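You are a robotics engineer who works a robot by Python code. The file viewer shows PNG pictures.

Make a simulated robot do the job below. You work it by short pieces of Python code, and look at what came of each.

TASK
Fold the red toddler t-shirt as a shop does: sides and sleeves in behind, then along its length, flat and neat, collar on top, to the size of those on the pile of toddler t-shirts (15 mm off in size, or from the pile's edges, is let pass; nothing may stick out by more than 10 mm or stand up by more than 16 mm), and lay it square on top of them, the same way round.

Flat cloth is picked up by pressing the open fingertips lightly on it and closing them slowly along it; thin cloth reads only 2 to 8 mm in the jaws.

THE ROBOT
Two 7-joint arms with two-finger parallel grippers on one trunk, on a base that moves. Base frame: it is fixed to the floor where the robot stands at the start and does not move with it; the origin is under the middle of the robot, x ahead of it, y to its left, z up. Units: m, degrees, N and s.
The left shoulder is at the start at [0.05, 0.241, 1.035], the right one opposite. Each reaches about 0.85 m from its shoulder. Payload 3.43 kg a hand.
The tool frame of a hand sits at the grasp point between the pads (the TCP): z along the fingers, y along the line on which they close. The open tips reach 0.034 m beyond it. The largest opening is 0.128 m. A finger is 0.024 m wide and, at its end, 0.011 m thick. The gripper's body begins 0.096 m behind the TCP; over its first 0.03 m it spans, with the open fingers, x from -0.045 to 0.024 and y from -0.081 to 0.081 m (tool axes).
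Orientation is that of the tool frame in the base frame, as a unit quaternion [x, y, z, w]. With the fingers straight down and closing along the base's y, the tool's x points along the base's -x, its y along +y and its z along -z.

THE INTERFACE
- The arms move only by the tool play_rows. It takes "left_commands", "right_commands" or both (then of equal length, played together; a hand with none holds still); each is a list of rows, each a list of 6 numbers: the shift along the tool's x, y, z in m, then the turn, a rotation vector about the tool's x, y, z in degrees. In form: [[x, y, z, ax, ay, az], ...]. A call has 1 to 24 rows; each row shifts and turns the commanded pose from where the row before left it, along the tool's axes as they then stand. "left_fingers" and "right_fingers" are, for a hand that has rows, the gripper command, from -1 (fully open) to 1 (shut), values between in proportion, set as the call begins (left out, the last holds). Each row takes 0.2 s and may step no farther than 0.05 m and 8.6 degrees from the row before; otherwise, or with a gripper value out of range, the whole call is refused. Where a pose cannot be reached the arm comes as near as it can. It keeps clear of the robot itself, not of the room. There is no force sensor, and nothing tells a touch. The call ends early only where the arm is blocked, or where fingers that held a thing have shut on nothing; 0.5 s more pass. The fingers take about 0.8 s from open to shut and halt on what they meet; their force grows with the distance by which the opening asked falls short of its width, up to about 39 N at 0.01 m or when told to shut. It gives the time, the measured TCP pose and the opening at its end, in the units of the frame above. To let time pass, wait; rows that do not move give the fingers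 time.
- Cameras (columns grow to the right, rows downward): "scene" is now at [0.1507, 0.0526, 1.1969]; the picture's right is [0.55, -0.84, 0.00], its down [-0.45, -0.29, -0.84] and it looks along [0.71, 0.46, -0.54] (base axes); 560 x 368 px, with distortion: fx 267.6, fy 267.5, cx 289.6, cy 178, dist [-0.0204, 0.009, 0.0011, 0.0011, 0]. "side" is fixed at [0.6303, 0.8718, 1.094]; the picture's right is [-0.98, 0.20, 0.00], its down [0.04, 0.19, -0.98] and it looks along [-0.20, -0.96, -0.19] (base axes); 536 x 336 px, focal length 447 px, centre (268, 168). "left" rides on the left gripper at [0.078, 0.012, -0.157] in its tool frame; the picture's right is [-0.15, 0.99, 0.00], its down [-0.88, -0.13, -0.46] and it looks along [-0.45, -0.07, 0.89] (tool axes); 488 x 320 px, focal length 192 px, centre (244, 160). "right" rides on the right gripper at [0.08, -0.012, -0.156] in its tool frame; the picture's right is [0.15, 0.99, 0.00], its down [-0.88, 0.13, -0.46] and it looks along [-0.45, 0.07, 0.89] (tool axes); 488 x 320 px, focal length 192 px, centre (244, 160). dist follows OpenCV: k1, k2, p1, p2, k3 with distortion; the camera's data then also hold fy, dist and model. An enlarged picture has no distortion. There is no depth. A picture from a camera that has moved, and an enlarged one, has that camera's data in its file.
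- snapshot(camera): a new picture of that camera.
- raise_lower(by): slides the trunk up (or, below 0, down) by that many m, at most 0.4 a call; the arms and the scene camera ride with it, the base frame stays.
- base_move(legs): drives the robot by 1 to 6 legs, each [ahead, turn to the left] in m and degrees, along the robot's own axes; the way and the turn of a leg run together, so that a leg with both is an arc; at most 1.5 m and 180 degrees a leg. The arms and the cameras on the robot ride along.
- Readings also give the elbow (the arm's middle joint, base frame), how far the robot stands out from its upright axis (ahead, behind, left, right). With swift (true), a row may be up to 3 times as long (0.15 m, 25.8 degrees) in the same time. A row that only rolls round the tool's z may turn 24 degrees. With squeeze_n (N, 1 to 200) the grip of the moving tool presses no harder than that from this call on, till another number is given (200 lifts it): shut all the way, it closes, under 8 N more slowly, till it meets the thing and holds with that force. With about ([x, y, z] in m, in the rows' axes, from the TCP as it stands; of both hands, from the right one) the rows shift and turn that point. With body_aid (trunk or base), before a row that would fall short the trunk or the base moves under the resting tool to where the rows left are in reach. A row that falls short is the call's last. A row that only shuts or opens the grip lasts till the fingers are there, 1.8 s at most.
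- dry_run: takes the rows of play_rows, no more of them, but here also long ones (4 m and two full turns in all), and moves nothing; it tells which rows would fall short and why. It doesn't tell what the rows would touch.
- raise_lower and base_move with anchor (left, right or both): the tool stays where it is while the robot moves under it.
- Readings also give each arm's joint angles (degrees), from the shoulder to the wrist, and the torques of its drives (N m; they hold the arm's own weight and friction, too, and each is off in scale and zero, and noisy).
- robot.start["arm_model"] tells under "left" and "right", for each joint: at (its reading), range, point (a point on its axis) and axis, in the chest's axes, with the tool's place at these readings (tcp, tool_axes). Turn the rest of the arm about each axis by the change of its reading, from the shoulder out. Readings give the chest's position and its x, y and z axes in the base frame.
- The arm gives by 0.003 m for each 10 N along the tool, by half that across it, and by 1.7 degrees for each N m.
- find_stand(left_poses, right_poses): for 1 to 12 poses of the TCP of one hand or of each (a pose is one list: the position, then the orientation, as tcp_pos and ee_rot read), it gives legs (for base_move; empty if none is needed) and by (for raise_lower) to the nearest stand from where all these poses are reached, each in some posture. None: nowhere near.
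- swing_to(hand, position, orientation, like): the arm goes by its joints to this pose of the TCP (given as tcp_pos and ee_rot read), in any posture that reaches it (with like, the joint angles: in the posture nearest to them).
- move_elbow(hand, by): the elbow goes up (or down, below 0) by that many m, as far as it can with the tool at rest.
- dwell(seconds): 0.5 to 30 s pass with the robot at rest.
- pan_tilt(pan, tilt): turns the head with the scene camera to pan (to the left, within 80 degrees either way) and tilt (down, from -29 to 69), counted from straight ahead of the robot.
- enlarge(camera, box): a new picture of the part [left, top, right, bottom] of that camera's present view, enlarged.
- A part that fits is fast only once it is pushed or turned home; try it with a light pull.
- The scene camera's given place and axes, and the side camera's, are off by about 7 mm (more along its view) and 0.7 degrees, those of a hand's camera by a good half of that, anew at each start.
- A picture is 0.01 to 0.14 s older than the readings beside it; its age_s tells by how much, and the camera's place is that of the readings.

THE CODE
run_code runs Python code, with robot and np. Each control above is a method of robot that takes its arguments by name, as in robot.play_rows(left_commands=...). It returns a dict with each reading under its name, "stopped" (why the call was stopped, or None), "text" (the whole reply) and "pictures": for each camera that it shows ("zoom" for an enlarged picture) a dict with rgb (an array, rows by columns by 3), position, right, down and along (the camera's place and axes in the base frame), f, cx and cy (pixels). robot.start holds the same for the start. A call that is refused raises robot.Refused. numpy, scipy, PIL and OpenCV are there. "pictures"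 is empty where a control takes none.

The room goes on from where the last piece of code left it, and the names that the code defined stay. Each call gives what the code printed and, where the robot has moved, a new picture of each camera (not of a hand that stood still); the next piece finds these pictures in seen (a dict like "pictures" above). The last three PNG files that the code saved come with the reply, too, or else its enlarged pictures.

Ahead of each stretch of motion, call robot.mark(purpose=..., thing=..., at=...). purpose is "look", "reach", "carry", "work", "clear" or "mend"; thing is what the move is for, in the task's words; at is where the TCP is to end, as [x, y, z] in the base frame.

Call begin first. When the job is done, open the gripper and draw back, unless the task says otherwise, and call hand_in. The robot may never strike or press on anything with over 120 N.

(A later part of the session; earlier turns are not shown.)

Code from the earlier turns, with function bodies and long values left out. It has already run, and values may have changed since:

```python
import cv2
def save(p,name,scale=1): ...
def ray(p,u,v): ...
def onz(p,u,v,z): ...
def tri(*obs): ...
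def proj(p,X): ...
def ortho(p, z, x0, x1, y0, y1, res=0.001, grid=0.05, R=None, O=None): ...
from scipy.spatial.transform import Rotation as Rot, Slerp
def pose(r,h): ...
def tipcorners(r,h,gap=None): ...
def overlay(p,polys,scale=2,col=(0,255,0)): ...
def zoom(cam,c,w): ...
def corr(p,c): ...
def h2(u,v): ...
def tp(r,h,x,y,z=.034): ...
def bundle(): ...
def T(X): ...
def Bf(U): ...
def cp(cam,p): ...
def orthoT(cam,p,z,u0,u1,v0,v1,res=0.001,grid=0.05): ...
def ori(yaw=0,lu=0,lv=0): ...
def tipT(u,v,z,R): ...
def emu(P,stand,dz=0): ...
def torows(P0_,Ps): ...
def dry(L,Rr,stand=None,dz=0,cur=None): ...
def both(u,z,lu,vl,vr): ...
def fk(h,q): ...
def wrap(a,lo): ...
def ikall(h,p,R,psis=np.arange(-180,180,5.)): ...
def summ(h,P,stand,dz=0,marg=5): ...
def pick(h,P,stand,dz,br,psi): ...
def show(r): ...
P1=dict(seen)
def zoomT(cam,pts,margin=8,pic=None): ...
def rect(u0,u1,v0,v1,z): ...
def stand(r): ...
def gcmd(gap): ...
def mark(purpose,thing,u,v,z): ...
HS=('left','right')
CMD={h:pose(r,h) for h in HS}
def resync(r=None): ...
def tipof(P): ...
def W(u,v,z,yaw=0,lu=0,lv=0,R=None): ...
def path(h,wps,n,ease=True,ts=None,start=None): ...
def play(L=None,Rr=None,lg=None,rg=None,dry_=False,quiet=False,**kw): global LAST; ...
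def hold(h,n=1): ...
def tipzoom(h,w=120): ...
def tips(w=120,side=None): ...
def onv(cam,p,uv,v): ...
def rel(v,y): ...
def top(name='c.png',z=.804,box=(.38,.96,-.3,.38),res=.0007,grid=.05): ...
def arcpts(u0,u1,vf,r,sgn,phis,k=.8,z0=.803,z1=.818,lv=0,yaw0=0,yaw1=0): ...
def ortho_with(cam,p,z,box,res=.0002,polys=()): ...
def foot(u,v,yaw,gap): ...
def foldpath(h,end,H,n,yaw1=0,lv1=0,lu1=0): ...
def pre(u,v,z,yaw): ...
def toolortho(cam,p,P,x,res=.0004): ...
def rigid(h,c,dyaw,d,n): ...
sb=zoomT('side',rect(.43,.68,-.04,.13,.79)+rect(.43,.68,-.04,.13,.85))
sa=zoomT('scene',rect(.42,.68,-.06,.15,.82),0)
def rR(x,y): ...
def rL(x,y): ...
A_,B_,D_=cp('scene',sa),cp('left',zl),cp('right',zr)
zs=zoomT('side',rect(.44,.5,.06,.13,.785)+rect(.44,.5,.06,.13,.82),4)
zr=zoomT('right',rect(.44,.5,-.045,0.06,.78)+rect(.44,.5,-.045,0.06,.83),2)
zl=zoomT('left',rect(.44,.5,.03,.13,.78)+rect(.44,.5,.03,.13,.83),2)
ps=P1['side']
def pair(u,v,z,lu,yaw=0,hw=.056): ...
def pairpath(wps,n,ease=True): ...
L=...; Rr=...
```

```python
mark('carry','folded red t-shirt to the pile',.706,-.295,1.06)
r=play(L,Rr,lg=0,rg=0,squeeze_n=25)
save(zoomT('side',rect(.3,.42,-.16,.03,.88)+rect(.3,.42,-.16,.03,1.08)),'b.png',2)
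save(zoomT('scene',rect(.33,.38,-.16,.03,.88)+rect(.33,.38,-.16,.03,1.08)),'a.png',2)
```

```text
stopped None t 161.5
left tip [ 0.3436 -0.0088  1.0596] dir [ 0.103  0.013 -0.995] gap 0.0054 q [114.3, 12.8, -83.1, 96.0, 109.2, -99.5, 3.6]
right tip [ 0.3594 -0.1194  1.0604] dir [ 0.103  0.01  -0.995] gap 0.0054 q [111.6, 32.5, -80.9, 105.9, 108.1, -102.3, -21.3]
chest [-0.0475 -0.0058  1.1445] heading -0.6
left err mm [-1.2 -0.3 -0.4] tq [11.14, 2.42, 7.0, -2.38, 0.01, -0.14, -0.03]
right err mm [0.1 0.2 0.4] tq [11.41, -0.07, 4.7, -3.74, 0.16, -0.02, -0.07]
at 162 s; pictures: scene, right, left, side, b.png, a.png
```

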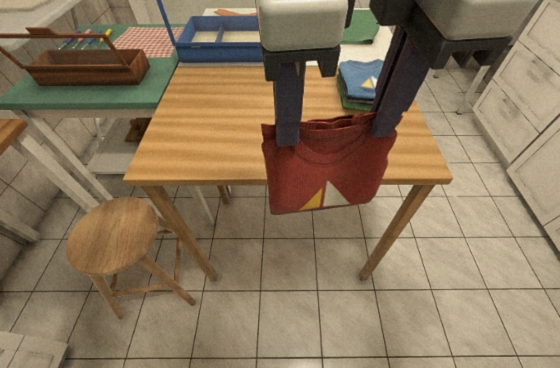

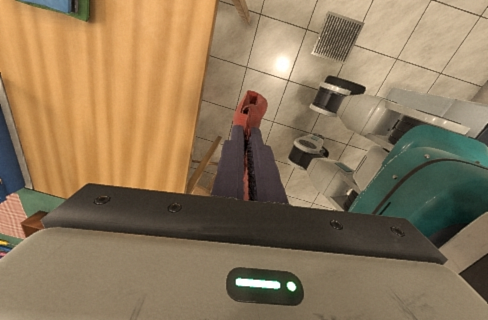

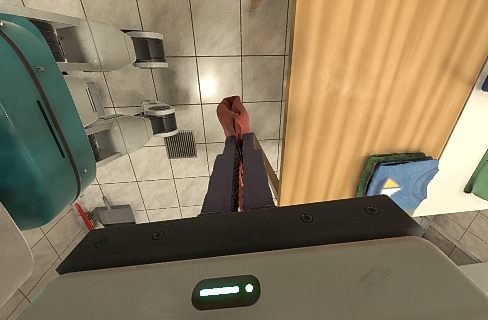

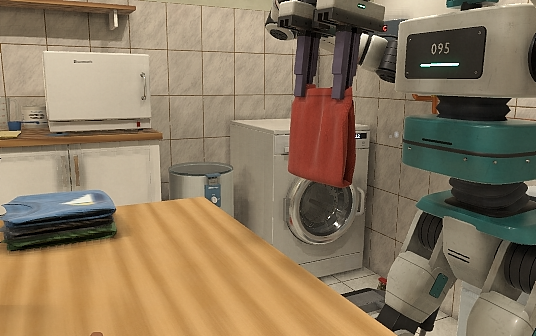

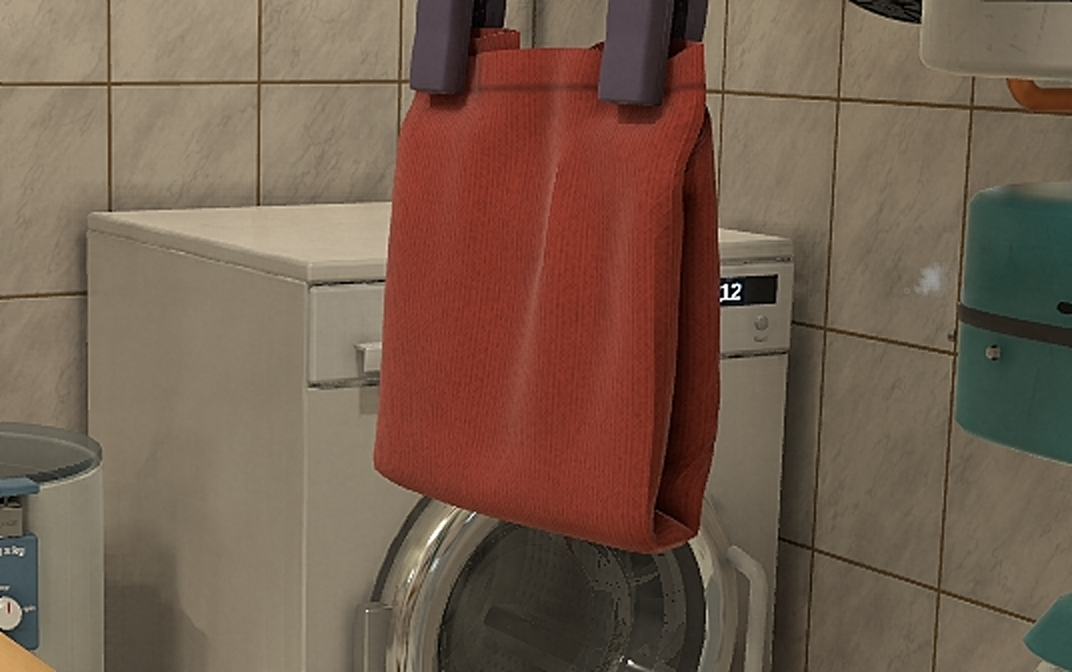

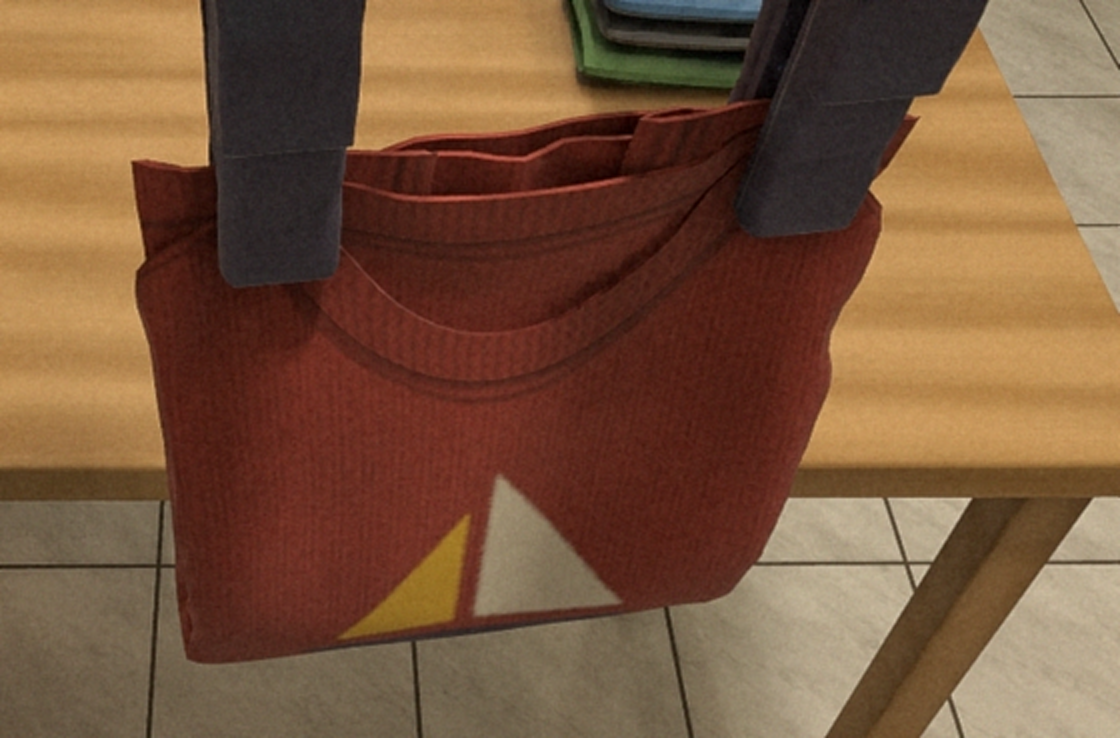

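```python
r=robot.base_move(legs=[[0.195,-32],[0.195,24.6]]);LAST=r;resync();show(r);print(r['stopped'])
save(zoomT('side',rect(.68,.92,-.34,-.16,.80)+rect(.68,.8,-.34,-.16,1.08)),'b.png',2)
```

```text
stopped None t 165.4
left tip [ 0.7029 -0.1808  1.0599] dir [ 0.101 -0.001 -0.995] gap 0.0054 q [114.2, 12.9, -83.0, 95.9, 109.2, -99.6, 3.4]
right tip [ 0.7036 -0.2923  1.0599] dir [ 0.107  0.001 -0.994] gap 0.0054 q [111.4, 32.7, -80.6, 106.3, 108.0, -102.0, -21.5]
chest [ 0.3154 -0.1267  1.1445] heading -8.1
None
at 166 s; pictures: scene, right, left, side, b.png
```

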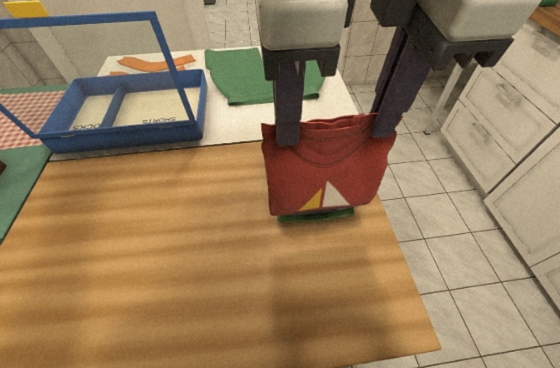

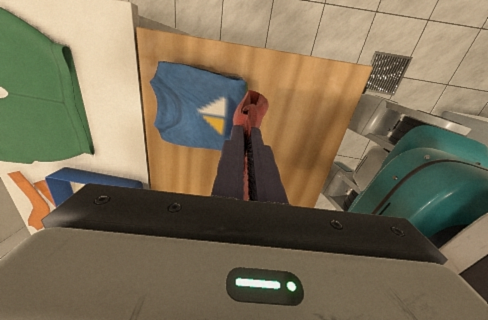

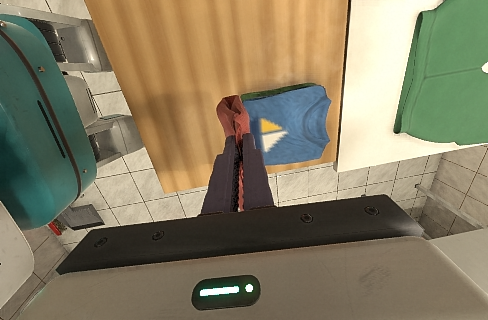

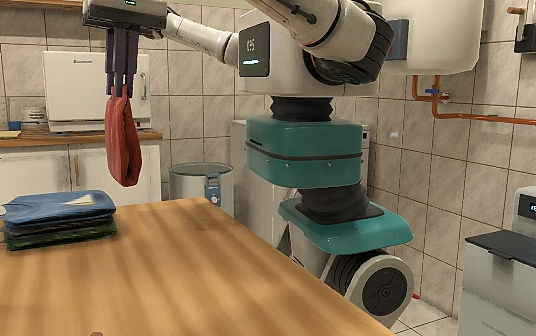

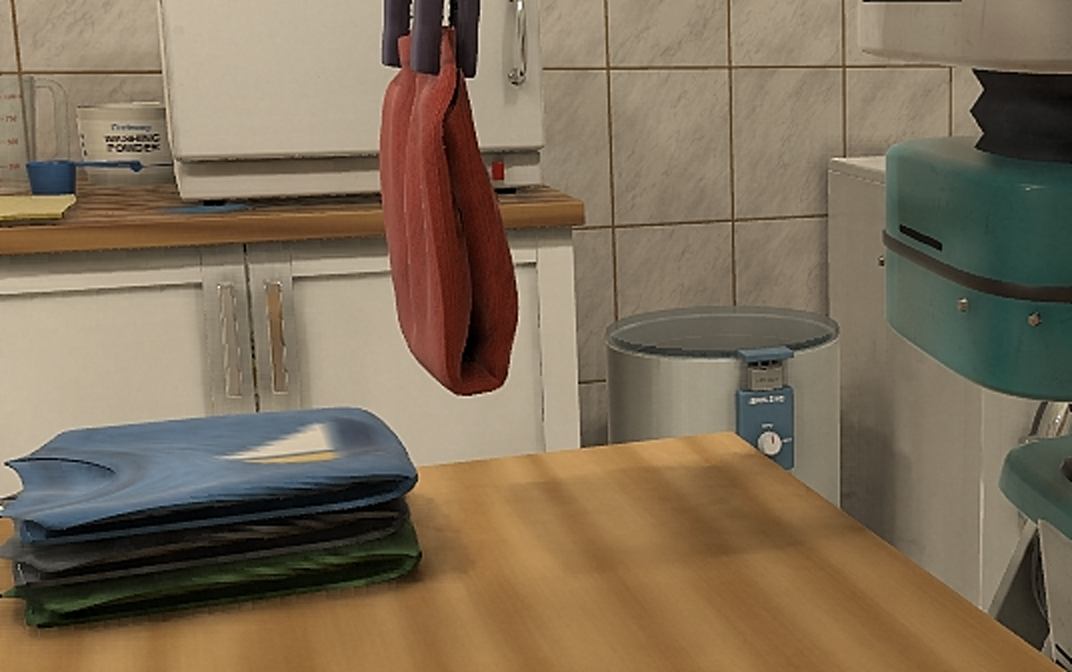

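```python
pb=(.69,.95,-.37,-.13)
zl=zoomT('left',rect(*pb,.855),0);zr=zoomT('right',rect(*pb,.855),0)
save(np.hstack([orthoT('left',zl,.855,*pb,res=.0005,grid=.02),orthoT('right',zr,.855,*pb,res=.0005,grid=.02)]),'a.png')
VC=-.249
L,Rr=pairpath([(.725,VC+.003,1.035,3,-.5),(.752,VC,1.012,-3,-1),(.80,VC,.988,-8,-1),(.848,VC,.942,-9,-1),(.872,VC,.886,-8,-1)],22)
play(L,Rr,dry_=True)
play(L[-1:]+[tipT(.89,VC+.056,.88,ori(-90,-4))],Rr[-1:]+[tipT(.89,VC-.056,.88,ori(90,-4))],dry_=True)
```

```text
left max step 0.02 2.1
right max step 0.02 2.1
every row is in reach
left max step 0.2494 13.8
right max step 0.2477 14.2
every row is in reach
at 168 s; pictures: scene, side, a.png
```

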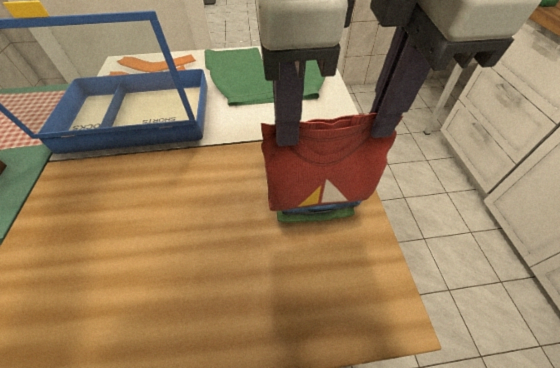

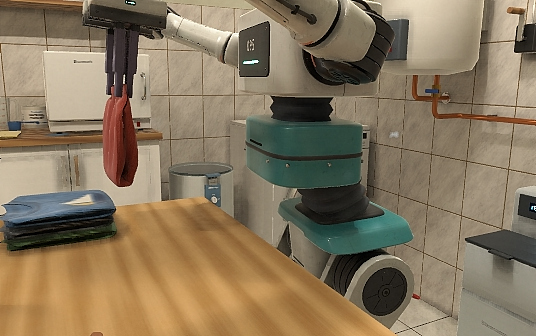

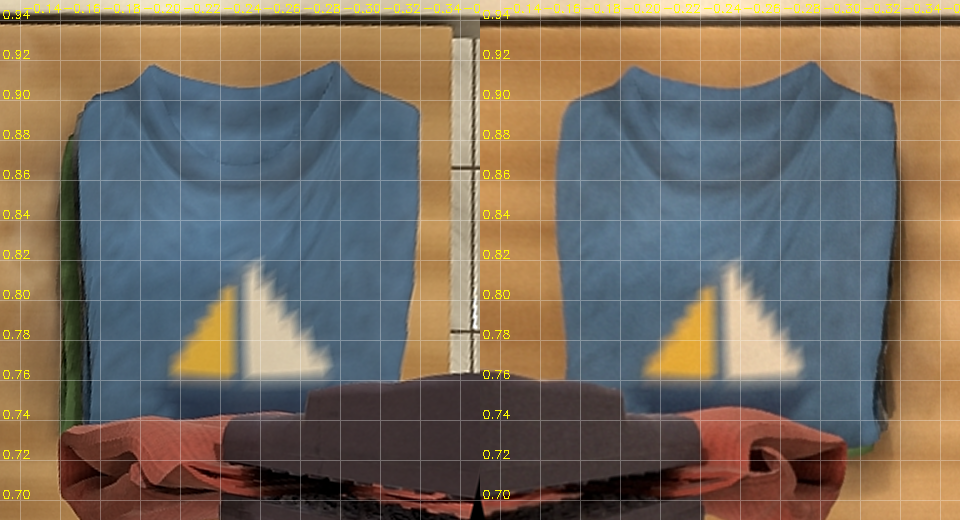

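```python
s=robot.snapshot(camera='scene'); save(s['pictures']['scene'],'a.png',2)
s2=robot.snapshot(camera='side'); save(s2['pictures']['side'],'b.png',2)
print(s['text'])
```

```text
taken
at 168 s; pictures: a.png, b.png
```

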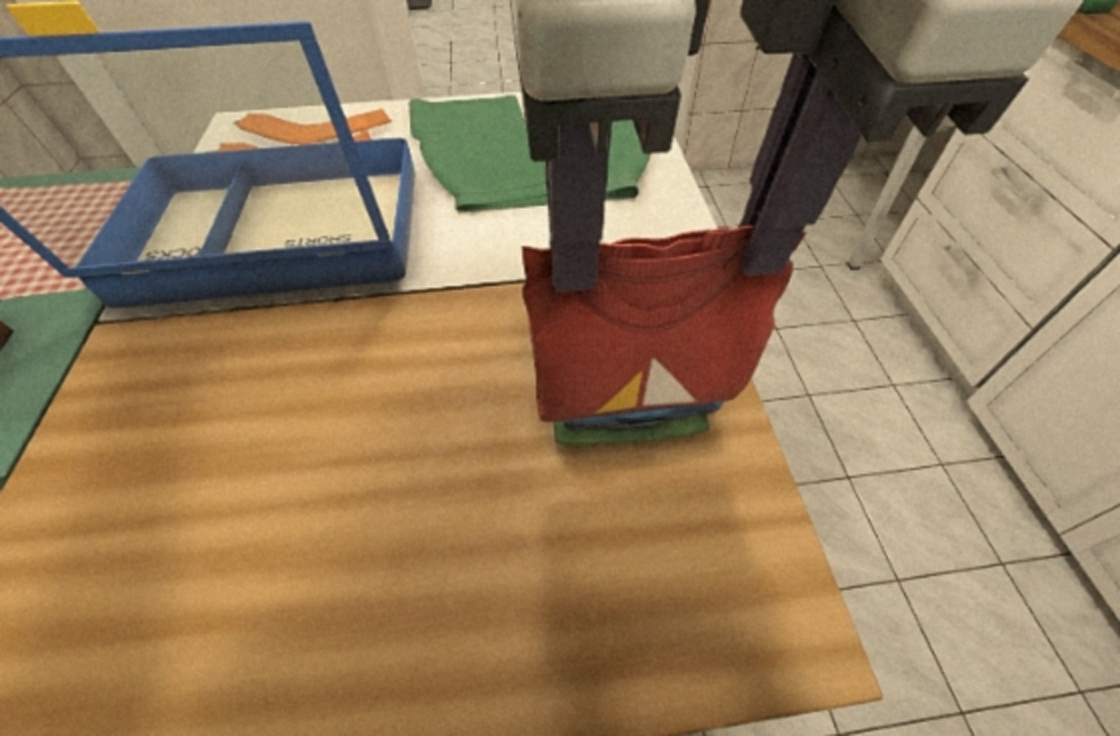

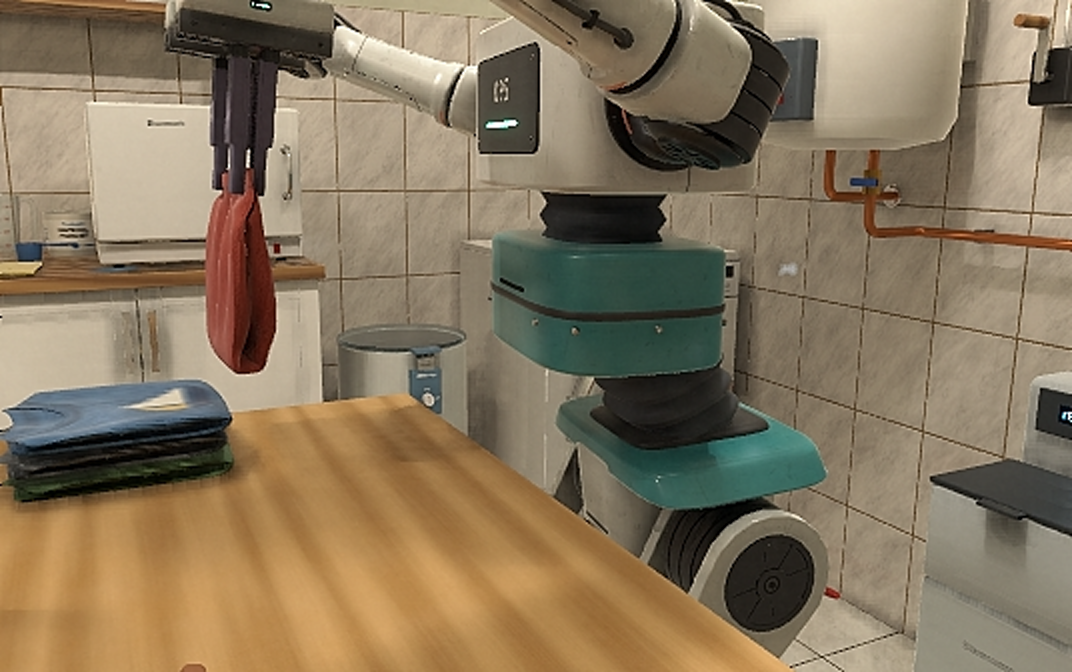

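```python
zs=zoomT('side',[[.66,-.16,.83],[.80,-.16,.83],[.66,-.16,1.08],[.80,-.33,1.08]],4)
print(zs['rgb'].shape)
def gridv(p,v,us,zs_,scale=2,cam='side'):
    im=cv2.resize(p['rgb'],None,fx=scale,fy=scale,interpolation=cv2.INTER_CUBIC).copy();c=cp(cam,p)
    f=lambda U:tuple(int(round(x)) for x in ((proj(c,Bf(np.array([U],float)))[0]+.5)*scale-.5))
    for u in us:
        cv2.line(im,f([u,v,zs_[0]]),f([u,v,zs_[-1]]),(255,255,0),1);cv2.putText(im,'%.2f'%u,f([u,v,zs_[0]]),0,.4,(0,255,255),1)
    for z in zs_:
        cv2.line(im,f([us[0],v,z]),f([us[-1],v,z]),(255,255,0),1);cv2.putText(im,'%.2f'%z,f([us[0],v,z]),0,.4,(0,255,255),1)
    return im
save(gridv(zs,-.155,np.arange(.66,.801,.02),np.arange(.82,1.081,.02)),'b.png')
save(zs,'a.png',2)
for h in HS: print(h,tipof(pose(LAST,h))[0].round(4))
```

```text
(336, 536, 3)
left [ 0.7029 -0.1808  1.0599]
right [ 0.7036 -0.2923  1.0599]
at 168 s; pictures: b.png, a.png
```

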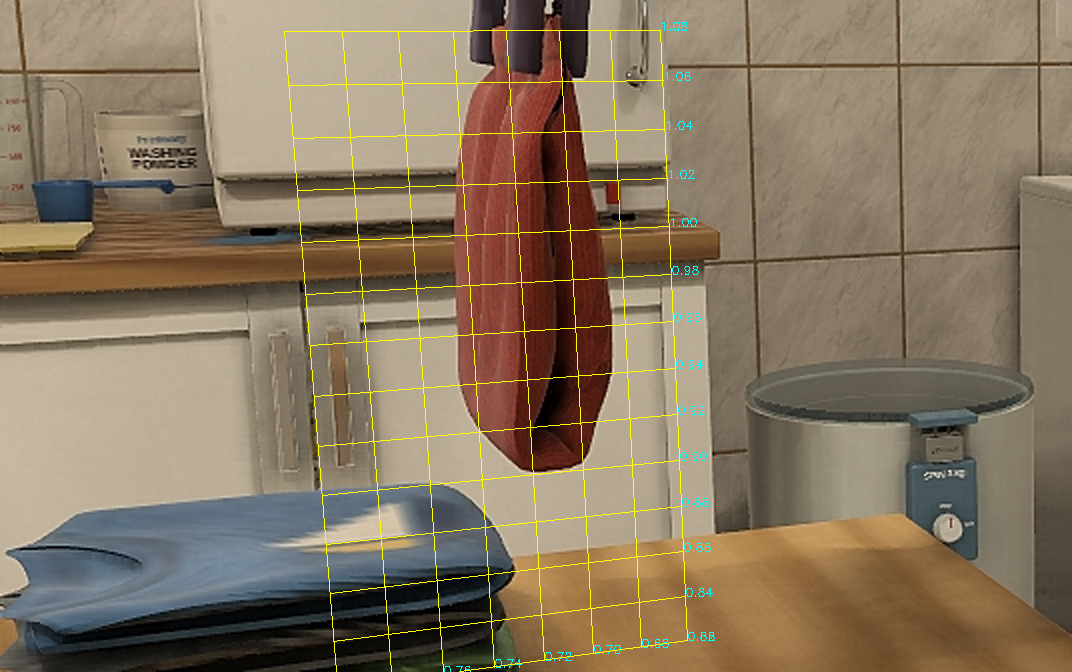

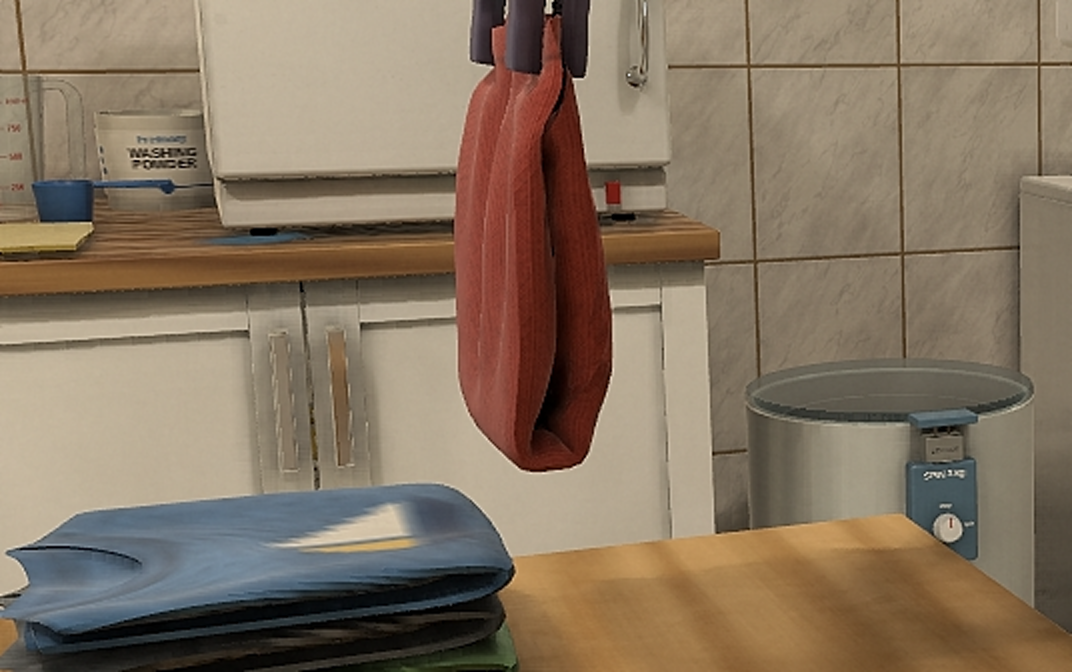

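```python
VC=-.251
L,Rr=pairpath([(.711,VC+.004,1.034,1,-.6),(.725,VC,1.006,-7,-1)],6)
play(L,Rr,dry_=True)
L2=path('left',[pair(*w)[0] for w in [(.760,VC,.993,-16,-1),(.803,VC,.974,-19,-1),(.842,VC,.940,-14,-1),(.866,VC,.897,-9,-1)]],16,start=L[-1])
R2=path('right',[pair(*w)[1] for w in [(.760,VC,.993,-16,-1),(.803,VC,.974,-19,-1),(.842,VC,.940,-14,-1),(.866,VC,.897,-9,-1)]],16,start=Rr[-1])
play(L+L2,Rr+R2,dry_=True)
```

```text
left max step 0.0161 3.6
right max step 0.0157 3.6
every row is in reach
left max step 0.0211 3.6
right max step 0.0211 3.6
every row is in reach
at 168 s; pictures: scene, side
```

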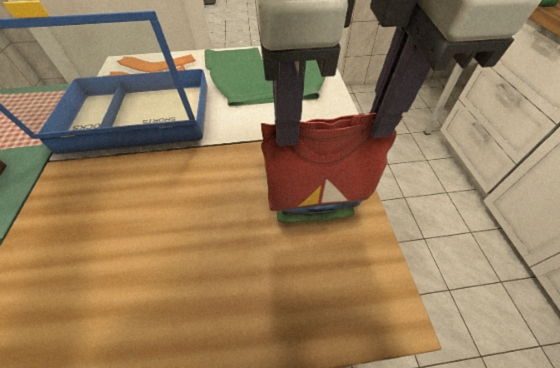

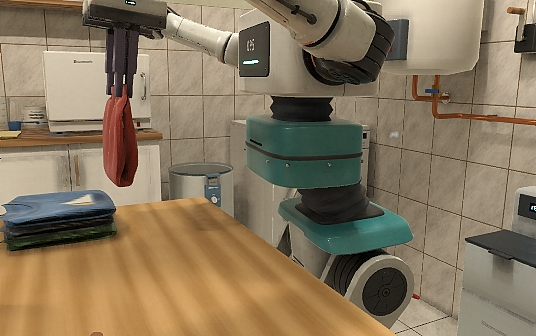

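```python
mark('carry','folded red toddler t-shirt onto the pile',.878,VC,.880)
play(L,Rr)
zs=zoomT('side',[[.66,-.16,.80],[.92,-.16,.80],[.66,-.16,1.02],[.80,-.33,1.02]],4)
save(gridv(zs,-.168,np.arange(.66,.801,.02),np.arange(.80,1.021,.02)),'b.png')
zz=zoomT('scene',rect(.68,.76,-.36,-.14,.83)+[[.72,-.25,.9]],4);save(zz,'a.png',2)
```

```text
stopped None t 169.8
left tip [ 0.726  -0.1949  1.0062] dir [-0.121  0.001 -0.993] gap 0.0054 q [104.6, 9.8, -85.4, 82.2, 110.4, -99.7, -7.5]
right tip [ 0.7246 -0.3076  1.0058] dir [-0.114  0.002 -0.993] gap 0.0054 q [103.6, 29.4, -84.8, 93.1, 108.5, -104.5, -30.5]
chest [ 0.3156 -0.127   1.1445] heading -8.1
left err mm [0.  0.1 0.2] tq [12.15, 0.47, 6.99, -1.85, 0.24, -0.18, -0.02]
right err mm [ 0.6 -0.6 -0.2] tq [13.57, 0.75, 5.14, -2.65, 0.39, -0.15, -0.06]
at 170 s; pictures: scene, right, left, side, b.png, a.png
```

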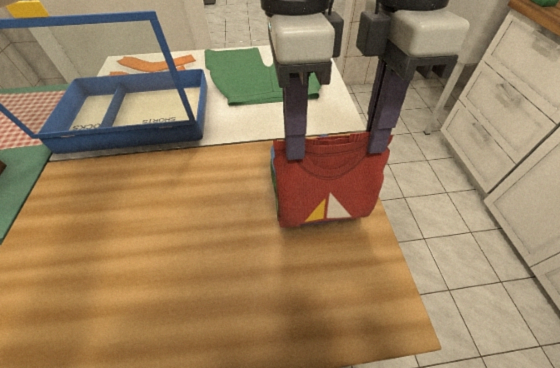

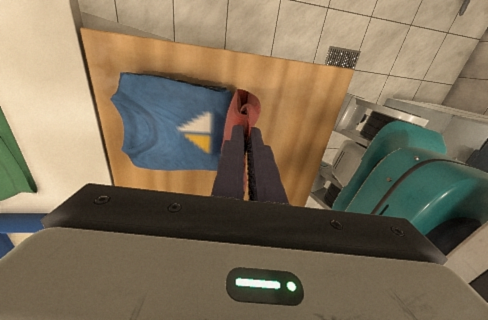

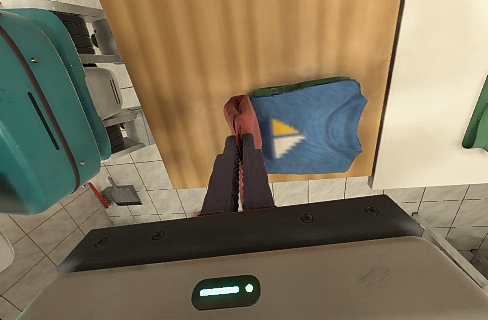

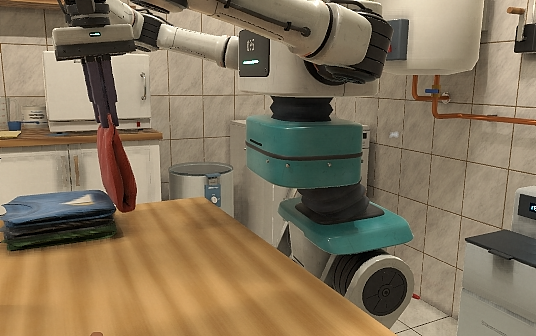

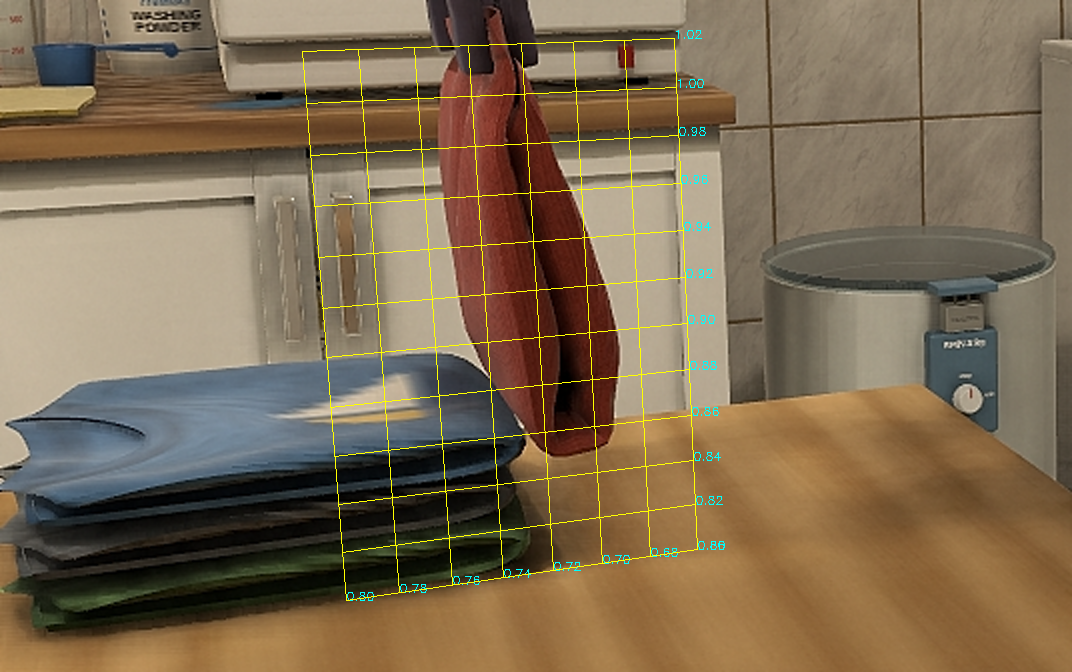

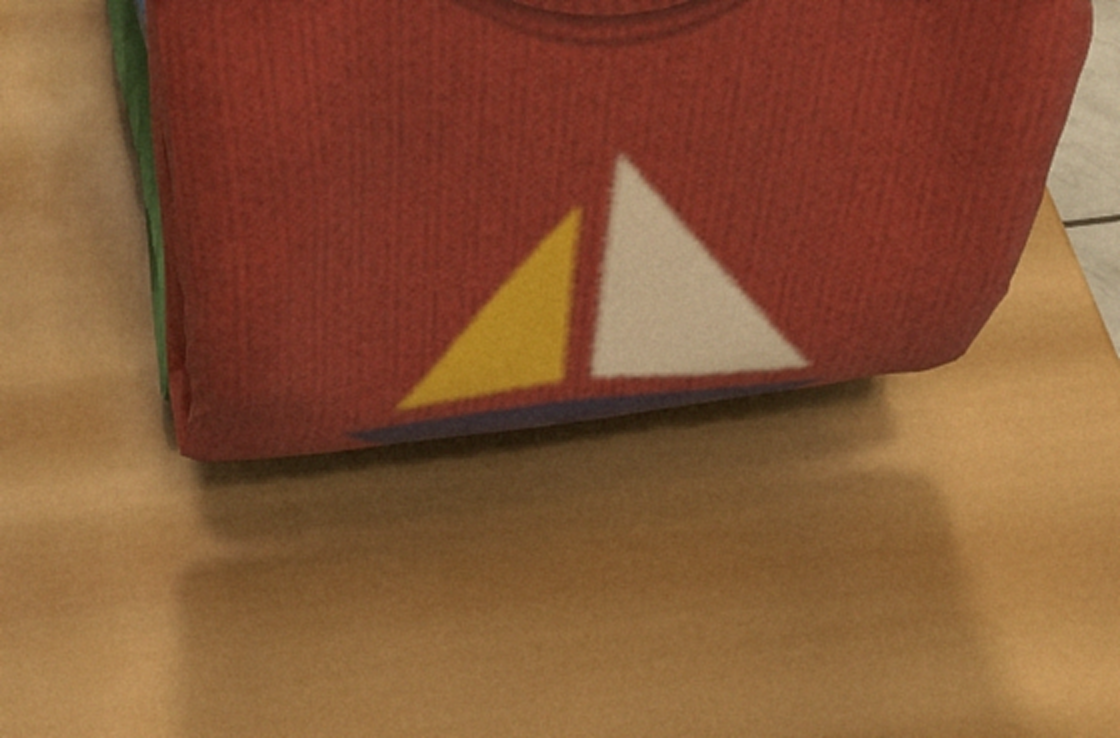

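```python
box=(.66,.95,-.38,-.12)
ims=[]
for h in HS:
    p=zoomT(h,rect(*box,.852),0)
    ims.append(orthoT(h,p,.852,*box,res=.0005,grid=.02))
save(np.hstack(ims),'a.png')
zs=[]
zs.append(zoomT('left',rect(.68,.77,-.20,-.14,.852),2)['rgb']);zs.append(zoomT('right',rect(.68,.77,-.36,-.30,.852),2)['rgb'])
save(np.hstack(zs),'b.png')
p=zoomT('scene',rect(*box,.852),0);save(orthoT('scene',p,.865,*box,res=.0005,grid=.02),'c.png')
```

```text
at 170 s; pictures: a.png, b.png, c.png
```

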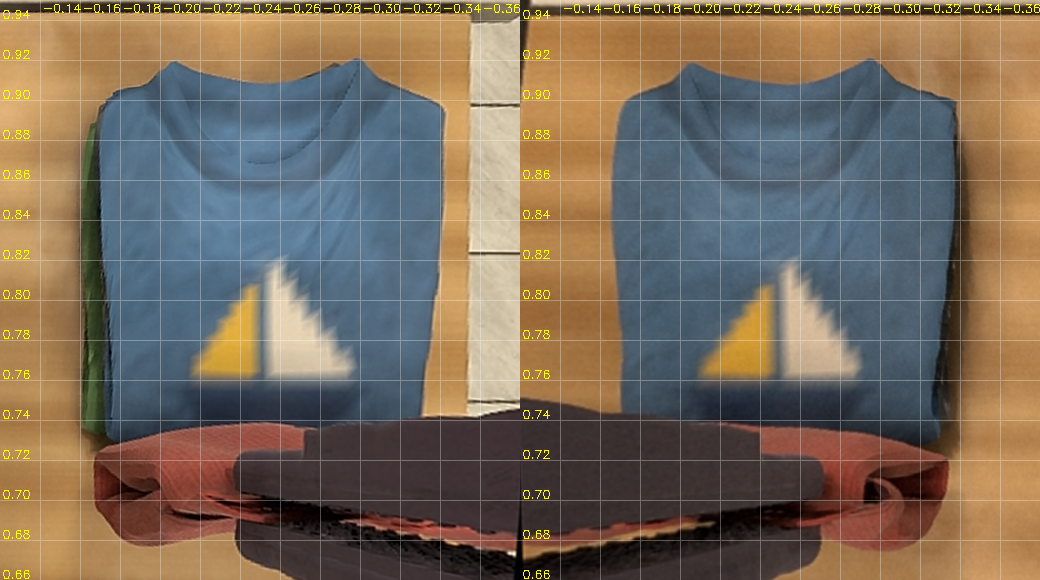

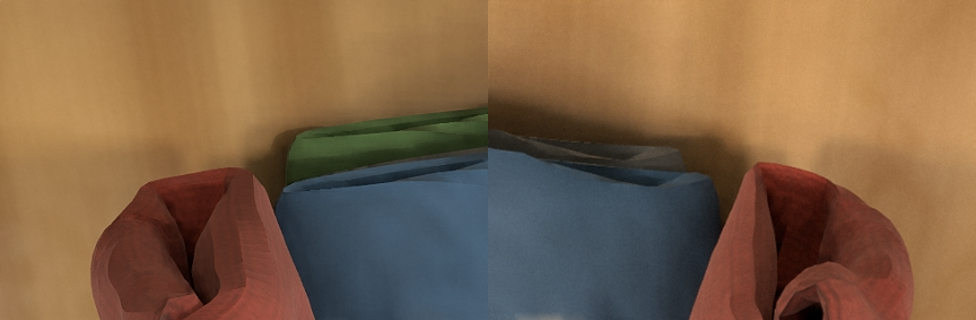

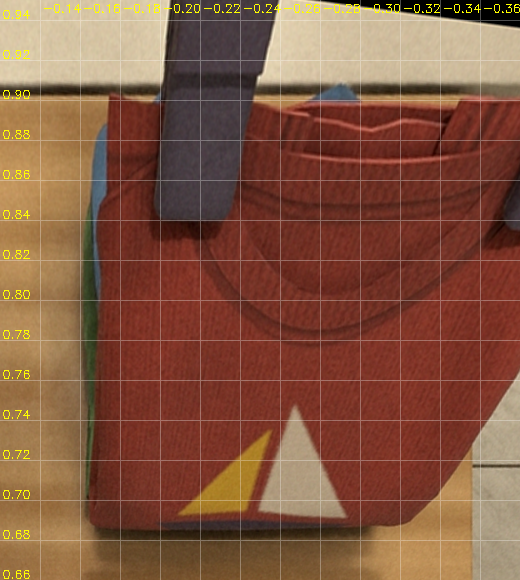

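```python
L,Rr=pairpath([(.760,-.2515,.997,-16,-.8),(.803,-.252,.976,-19,-.7),(.842,-.2525,.941,-14,-.6),(.866,-.253,.895,-9,-.5)],16)
play(L,Rr)
zs=zoomT('side',[[.68,-.16,.80],[.94,-.16,.80],[.68,-.16,.95],[.94,-.33,.95]],4)
save(gridv(zs,-.168,np.arange(.70,.921,.02),np.arange(.80,.921,.02)),'b.png')
ims=[]
for h in HS:
    p=zoomT(h,rect(*box,.87),0)
    ims.append(orthoT(h,p,.87,*box,res=.0005,grid=.02))
save(np.hstack(ims),'a.png')
p=zoomT('scene',rect(*box,.86),0);save(p,'c.png',2)
```

```text
stopped None t 174.5
left tip [ 0.8662 -0.1971  0.8949] dir [-0.155  0.003 -0.988] gap 0.0057 q [93.2, -4.9, -94.3, 36.1, 102.3, -95.8, -41.3]
right tip [ 0.8644 -0.3094  0.896 ] dir [-0.154  0.006 -0.988] gap 0.0054 q [95.0, 7.6, -98.2, 44.9, 103.4, -95.9, -60.6]
chest [ 0.3155 -0.1269  1.1447] heading -8.1
left err mm [-0.3 -0.1 -0.1] tq [15.2, -0.2, 4.43, -1.0, 0.18, -0.29, -0.08]
right err mm [-1.1 -0.5  1. ] tq [16.1, 0.42, 3.29, -2.49, 0.23, -0.21, -0.09]
at 175 s; pictures: scene, right, left, side, b.png, a.png, c.png
```

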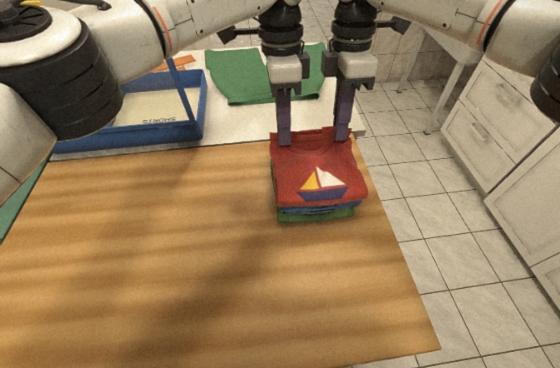

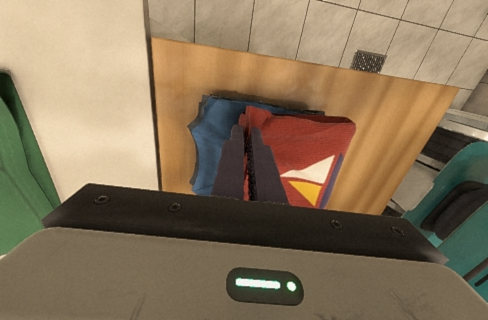

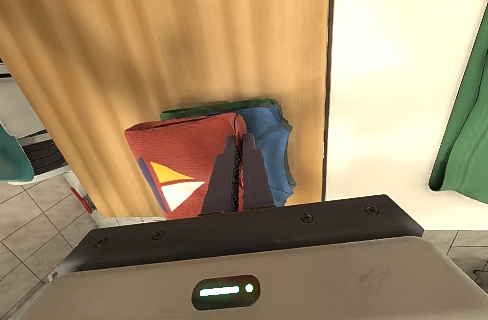

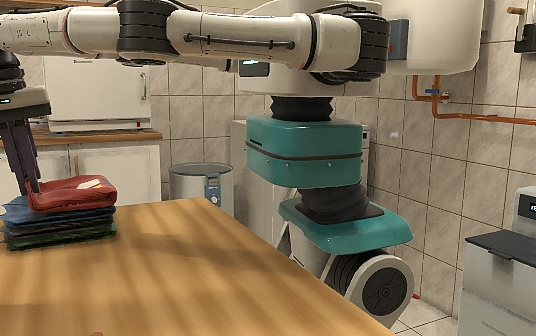

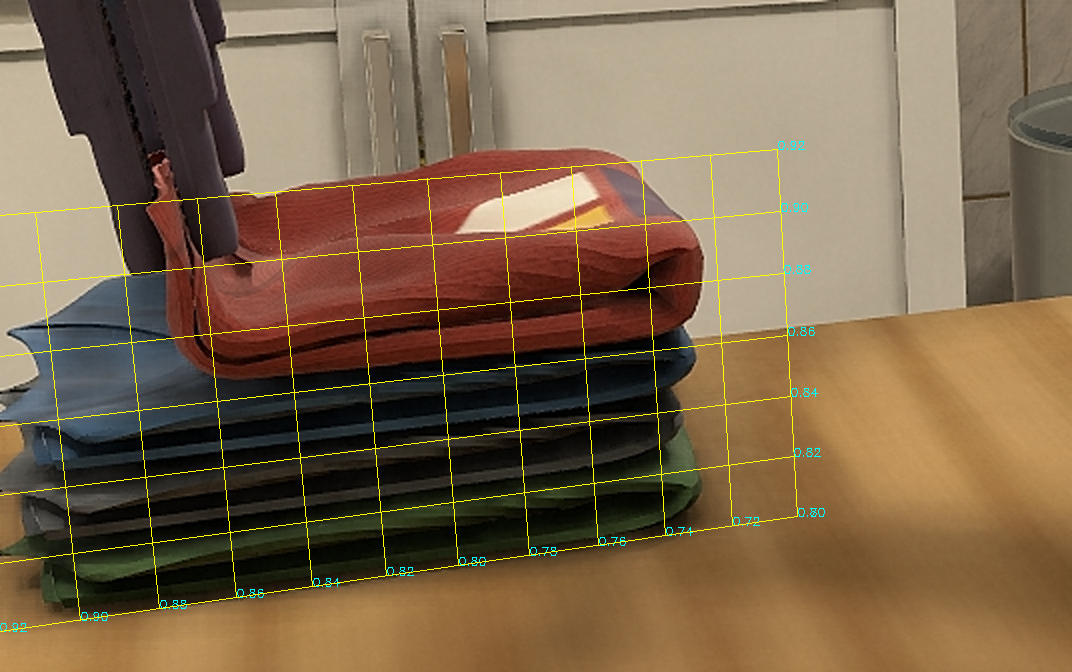

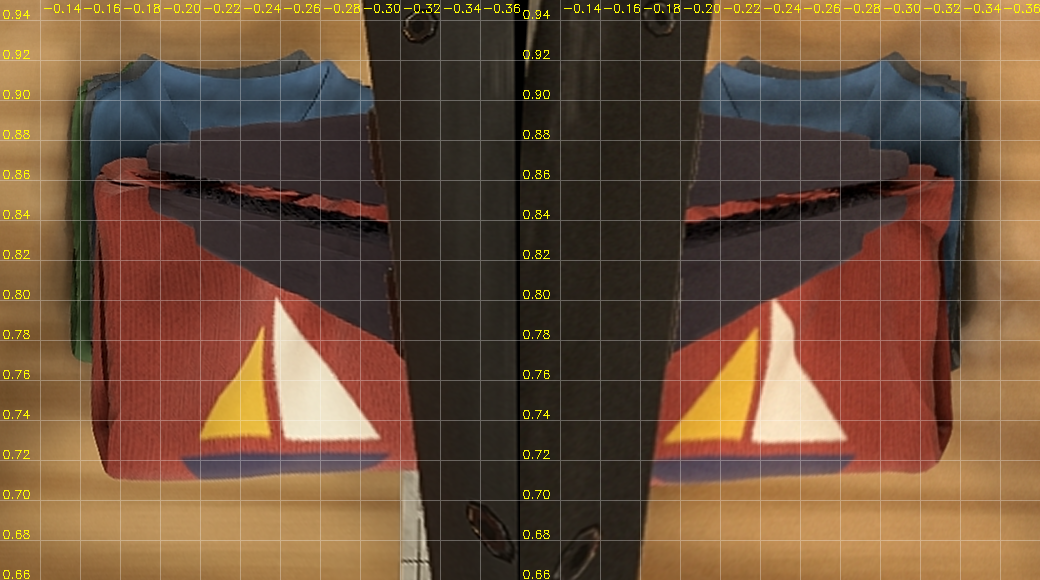

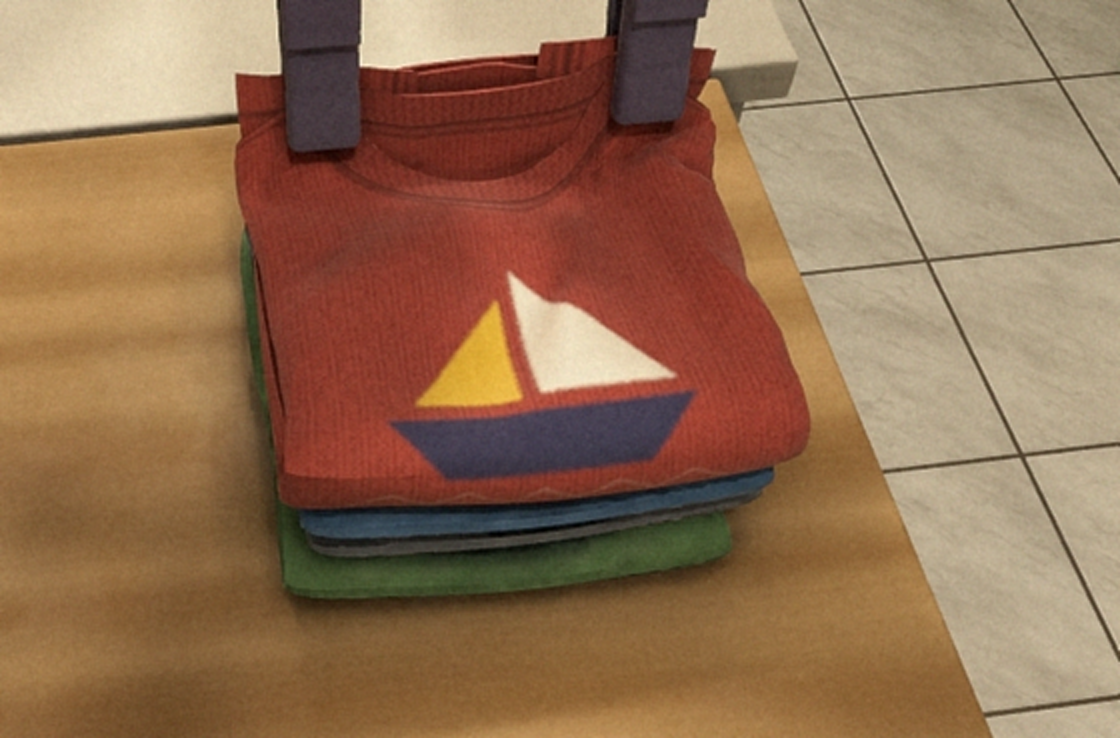

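```python
def tr(p,pts,v): return np.array([onv('side',p,((x+.5)/2-.5,(y+.5)/2-.5),v) for x,y in pts])
lo=tr(zs,[(703,275),(695,308),(672,326),(640,333),(500,348),(350,361),(260,369),(218,366),(190,346),(175,310),(168,250),(160,200),(152,160)],-.168)
print(lo.round(4)[:,[0,2]]);print('len',np.cumsum(np.linalg.norm(np.diff(lo,axis=0),axis=1)).round(4))
print('blue end',tr(zs,[(695,355)],-.173).round(4),'grey',tr(zs,[(683,420)],-.175).round(4),'green',tr(zs,[(702,490)],-.17).round(4))
print('blue shoulder/hem',tr(zs,[(32,428),(33,458),(8,330),(0,418)],-.17).round(4))
z1=zoomT('side',[[.83,-.16,.85],[.93,-.16,.85],[.83,-.16,.93]],4);save(z1,'a.png',2)
z2=zoomT('side',[[.71,-.16,.84],[.81,-.16,.84],[.71,-.16,.91]],4);save(z2,'b.png',2)
tips(110);import shutil;shutil.copy('a.png','c.png');save(z1,'a.png',2)
```

```text
[[0.7241 0.8821]
 [0.727  0.8719]
 [0.7341 0.867 ]
 [0.7436 0.8659]
 [0.7836 0.8662]
 [0.8245 0.8673]
 [0.8482 0.8679]
 [0.8589 0.8702]
 [0.8655 0.877 ]
 [0.8683 0.888 ]
 [0.8686 0.9057]
 [0.8693 0.9203]
 [0.8703 0.932 ]]
len [0.0106 0.0193 0.0288 0.0688 0.1097 0.1334 0.1443 0.1538 0.1652 0.1828 0.1975 0.2092]
blue end [[ 0.7273 -0.173   0.8555]] grey [[ 0.7318 -0.175   0.8344]] green [[ 0.728  -0.17    0.8123]]
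blue shoulder/hem [[ 0.9067 -0.17    0.8576]
 [ 0.9072 -0.17    0.8489]
 [ 0.9098 -0.17    0.8866]
 [ 0.9141 -0.17    0.8616]]
at 175 s; pictures: b.png, c.png, a.png
```

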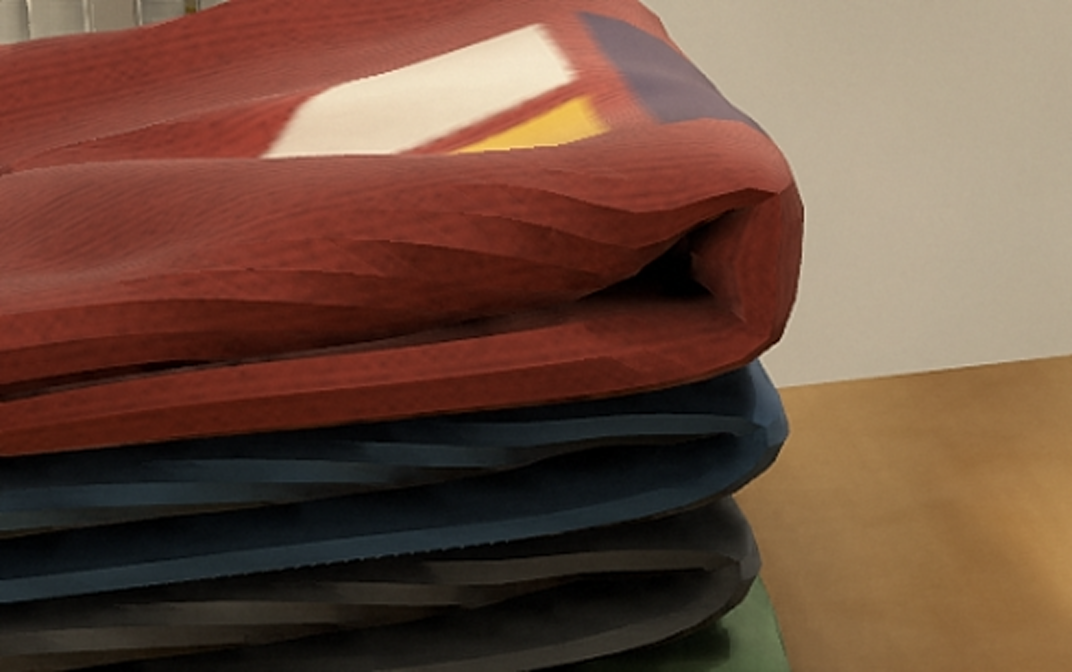

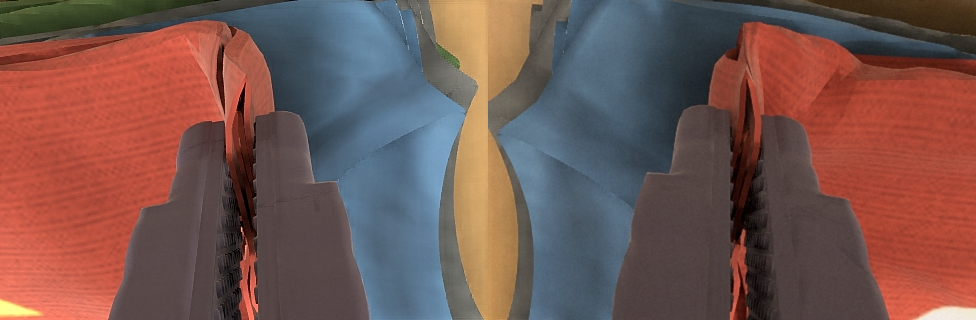

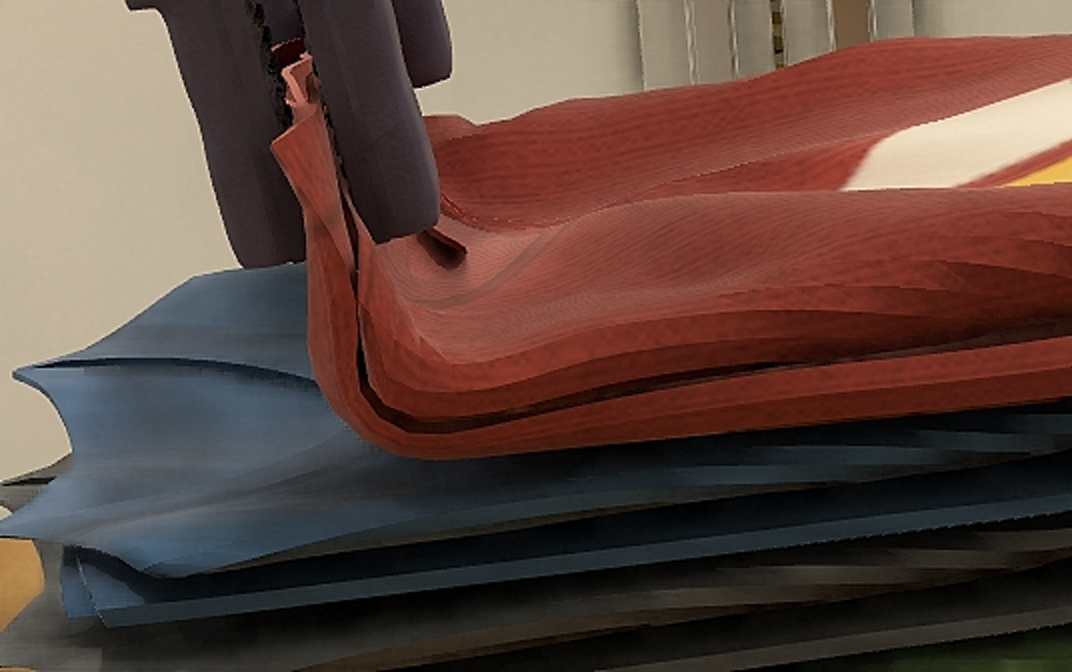

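```python
VC=-.253
L1,R1=pairpath([(.875,VC,.881,-4,-.5)],3)
wp=[(.889,VC,.882,-1,-.5),(.895,VC,.883,2,-.5),(.898,VC,.884,4,-.5),(.899,VC,.884,5,-.5)]
L2=[tipT(*pair(*w)[0][0],pair(*w)[0][1]) for w in wp];R2=[tipT(*pair(*w)[1][0],pair(*w)[1][1]) for w in wp]
play(L1+L2,R1+R2,dry_=True)
```

```text
left max step 0.0123 3.0
right max step 0.0123 3.0
every row is in reach
at 175 s; pictures: scene, side
```

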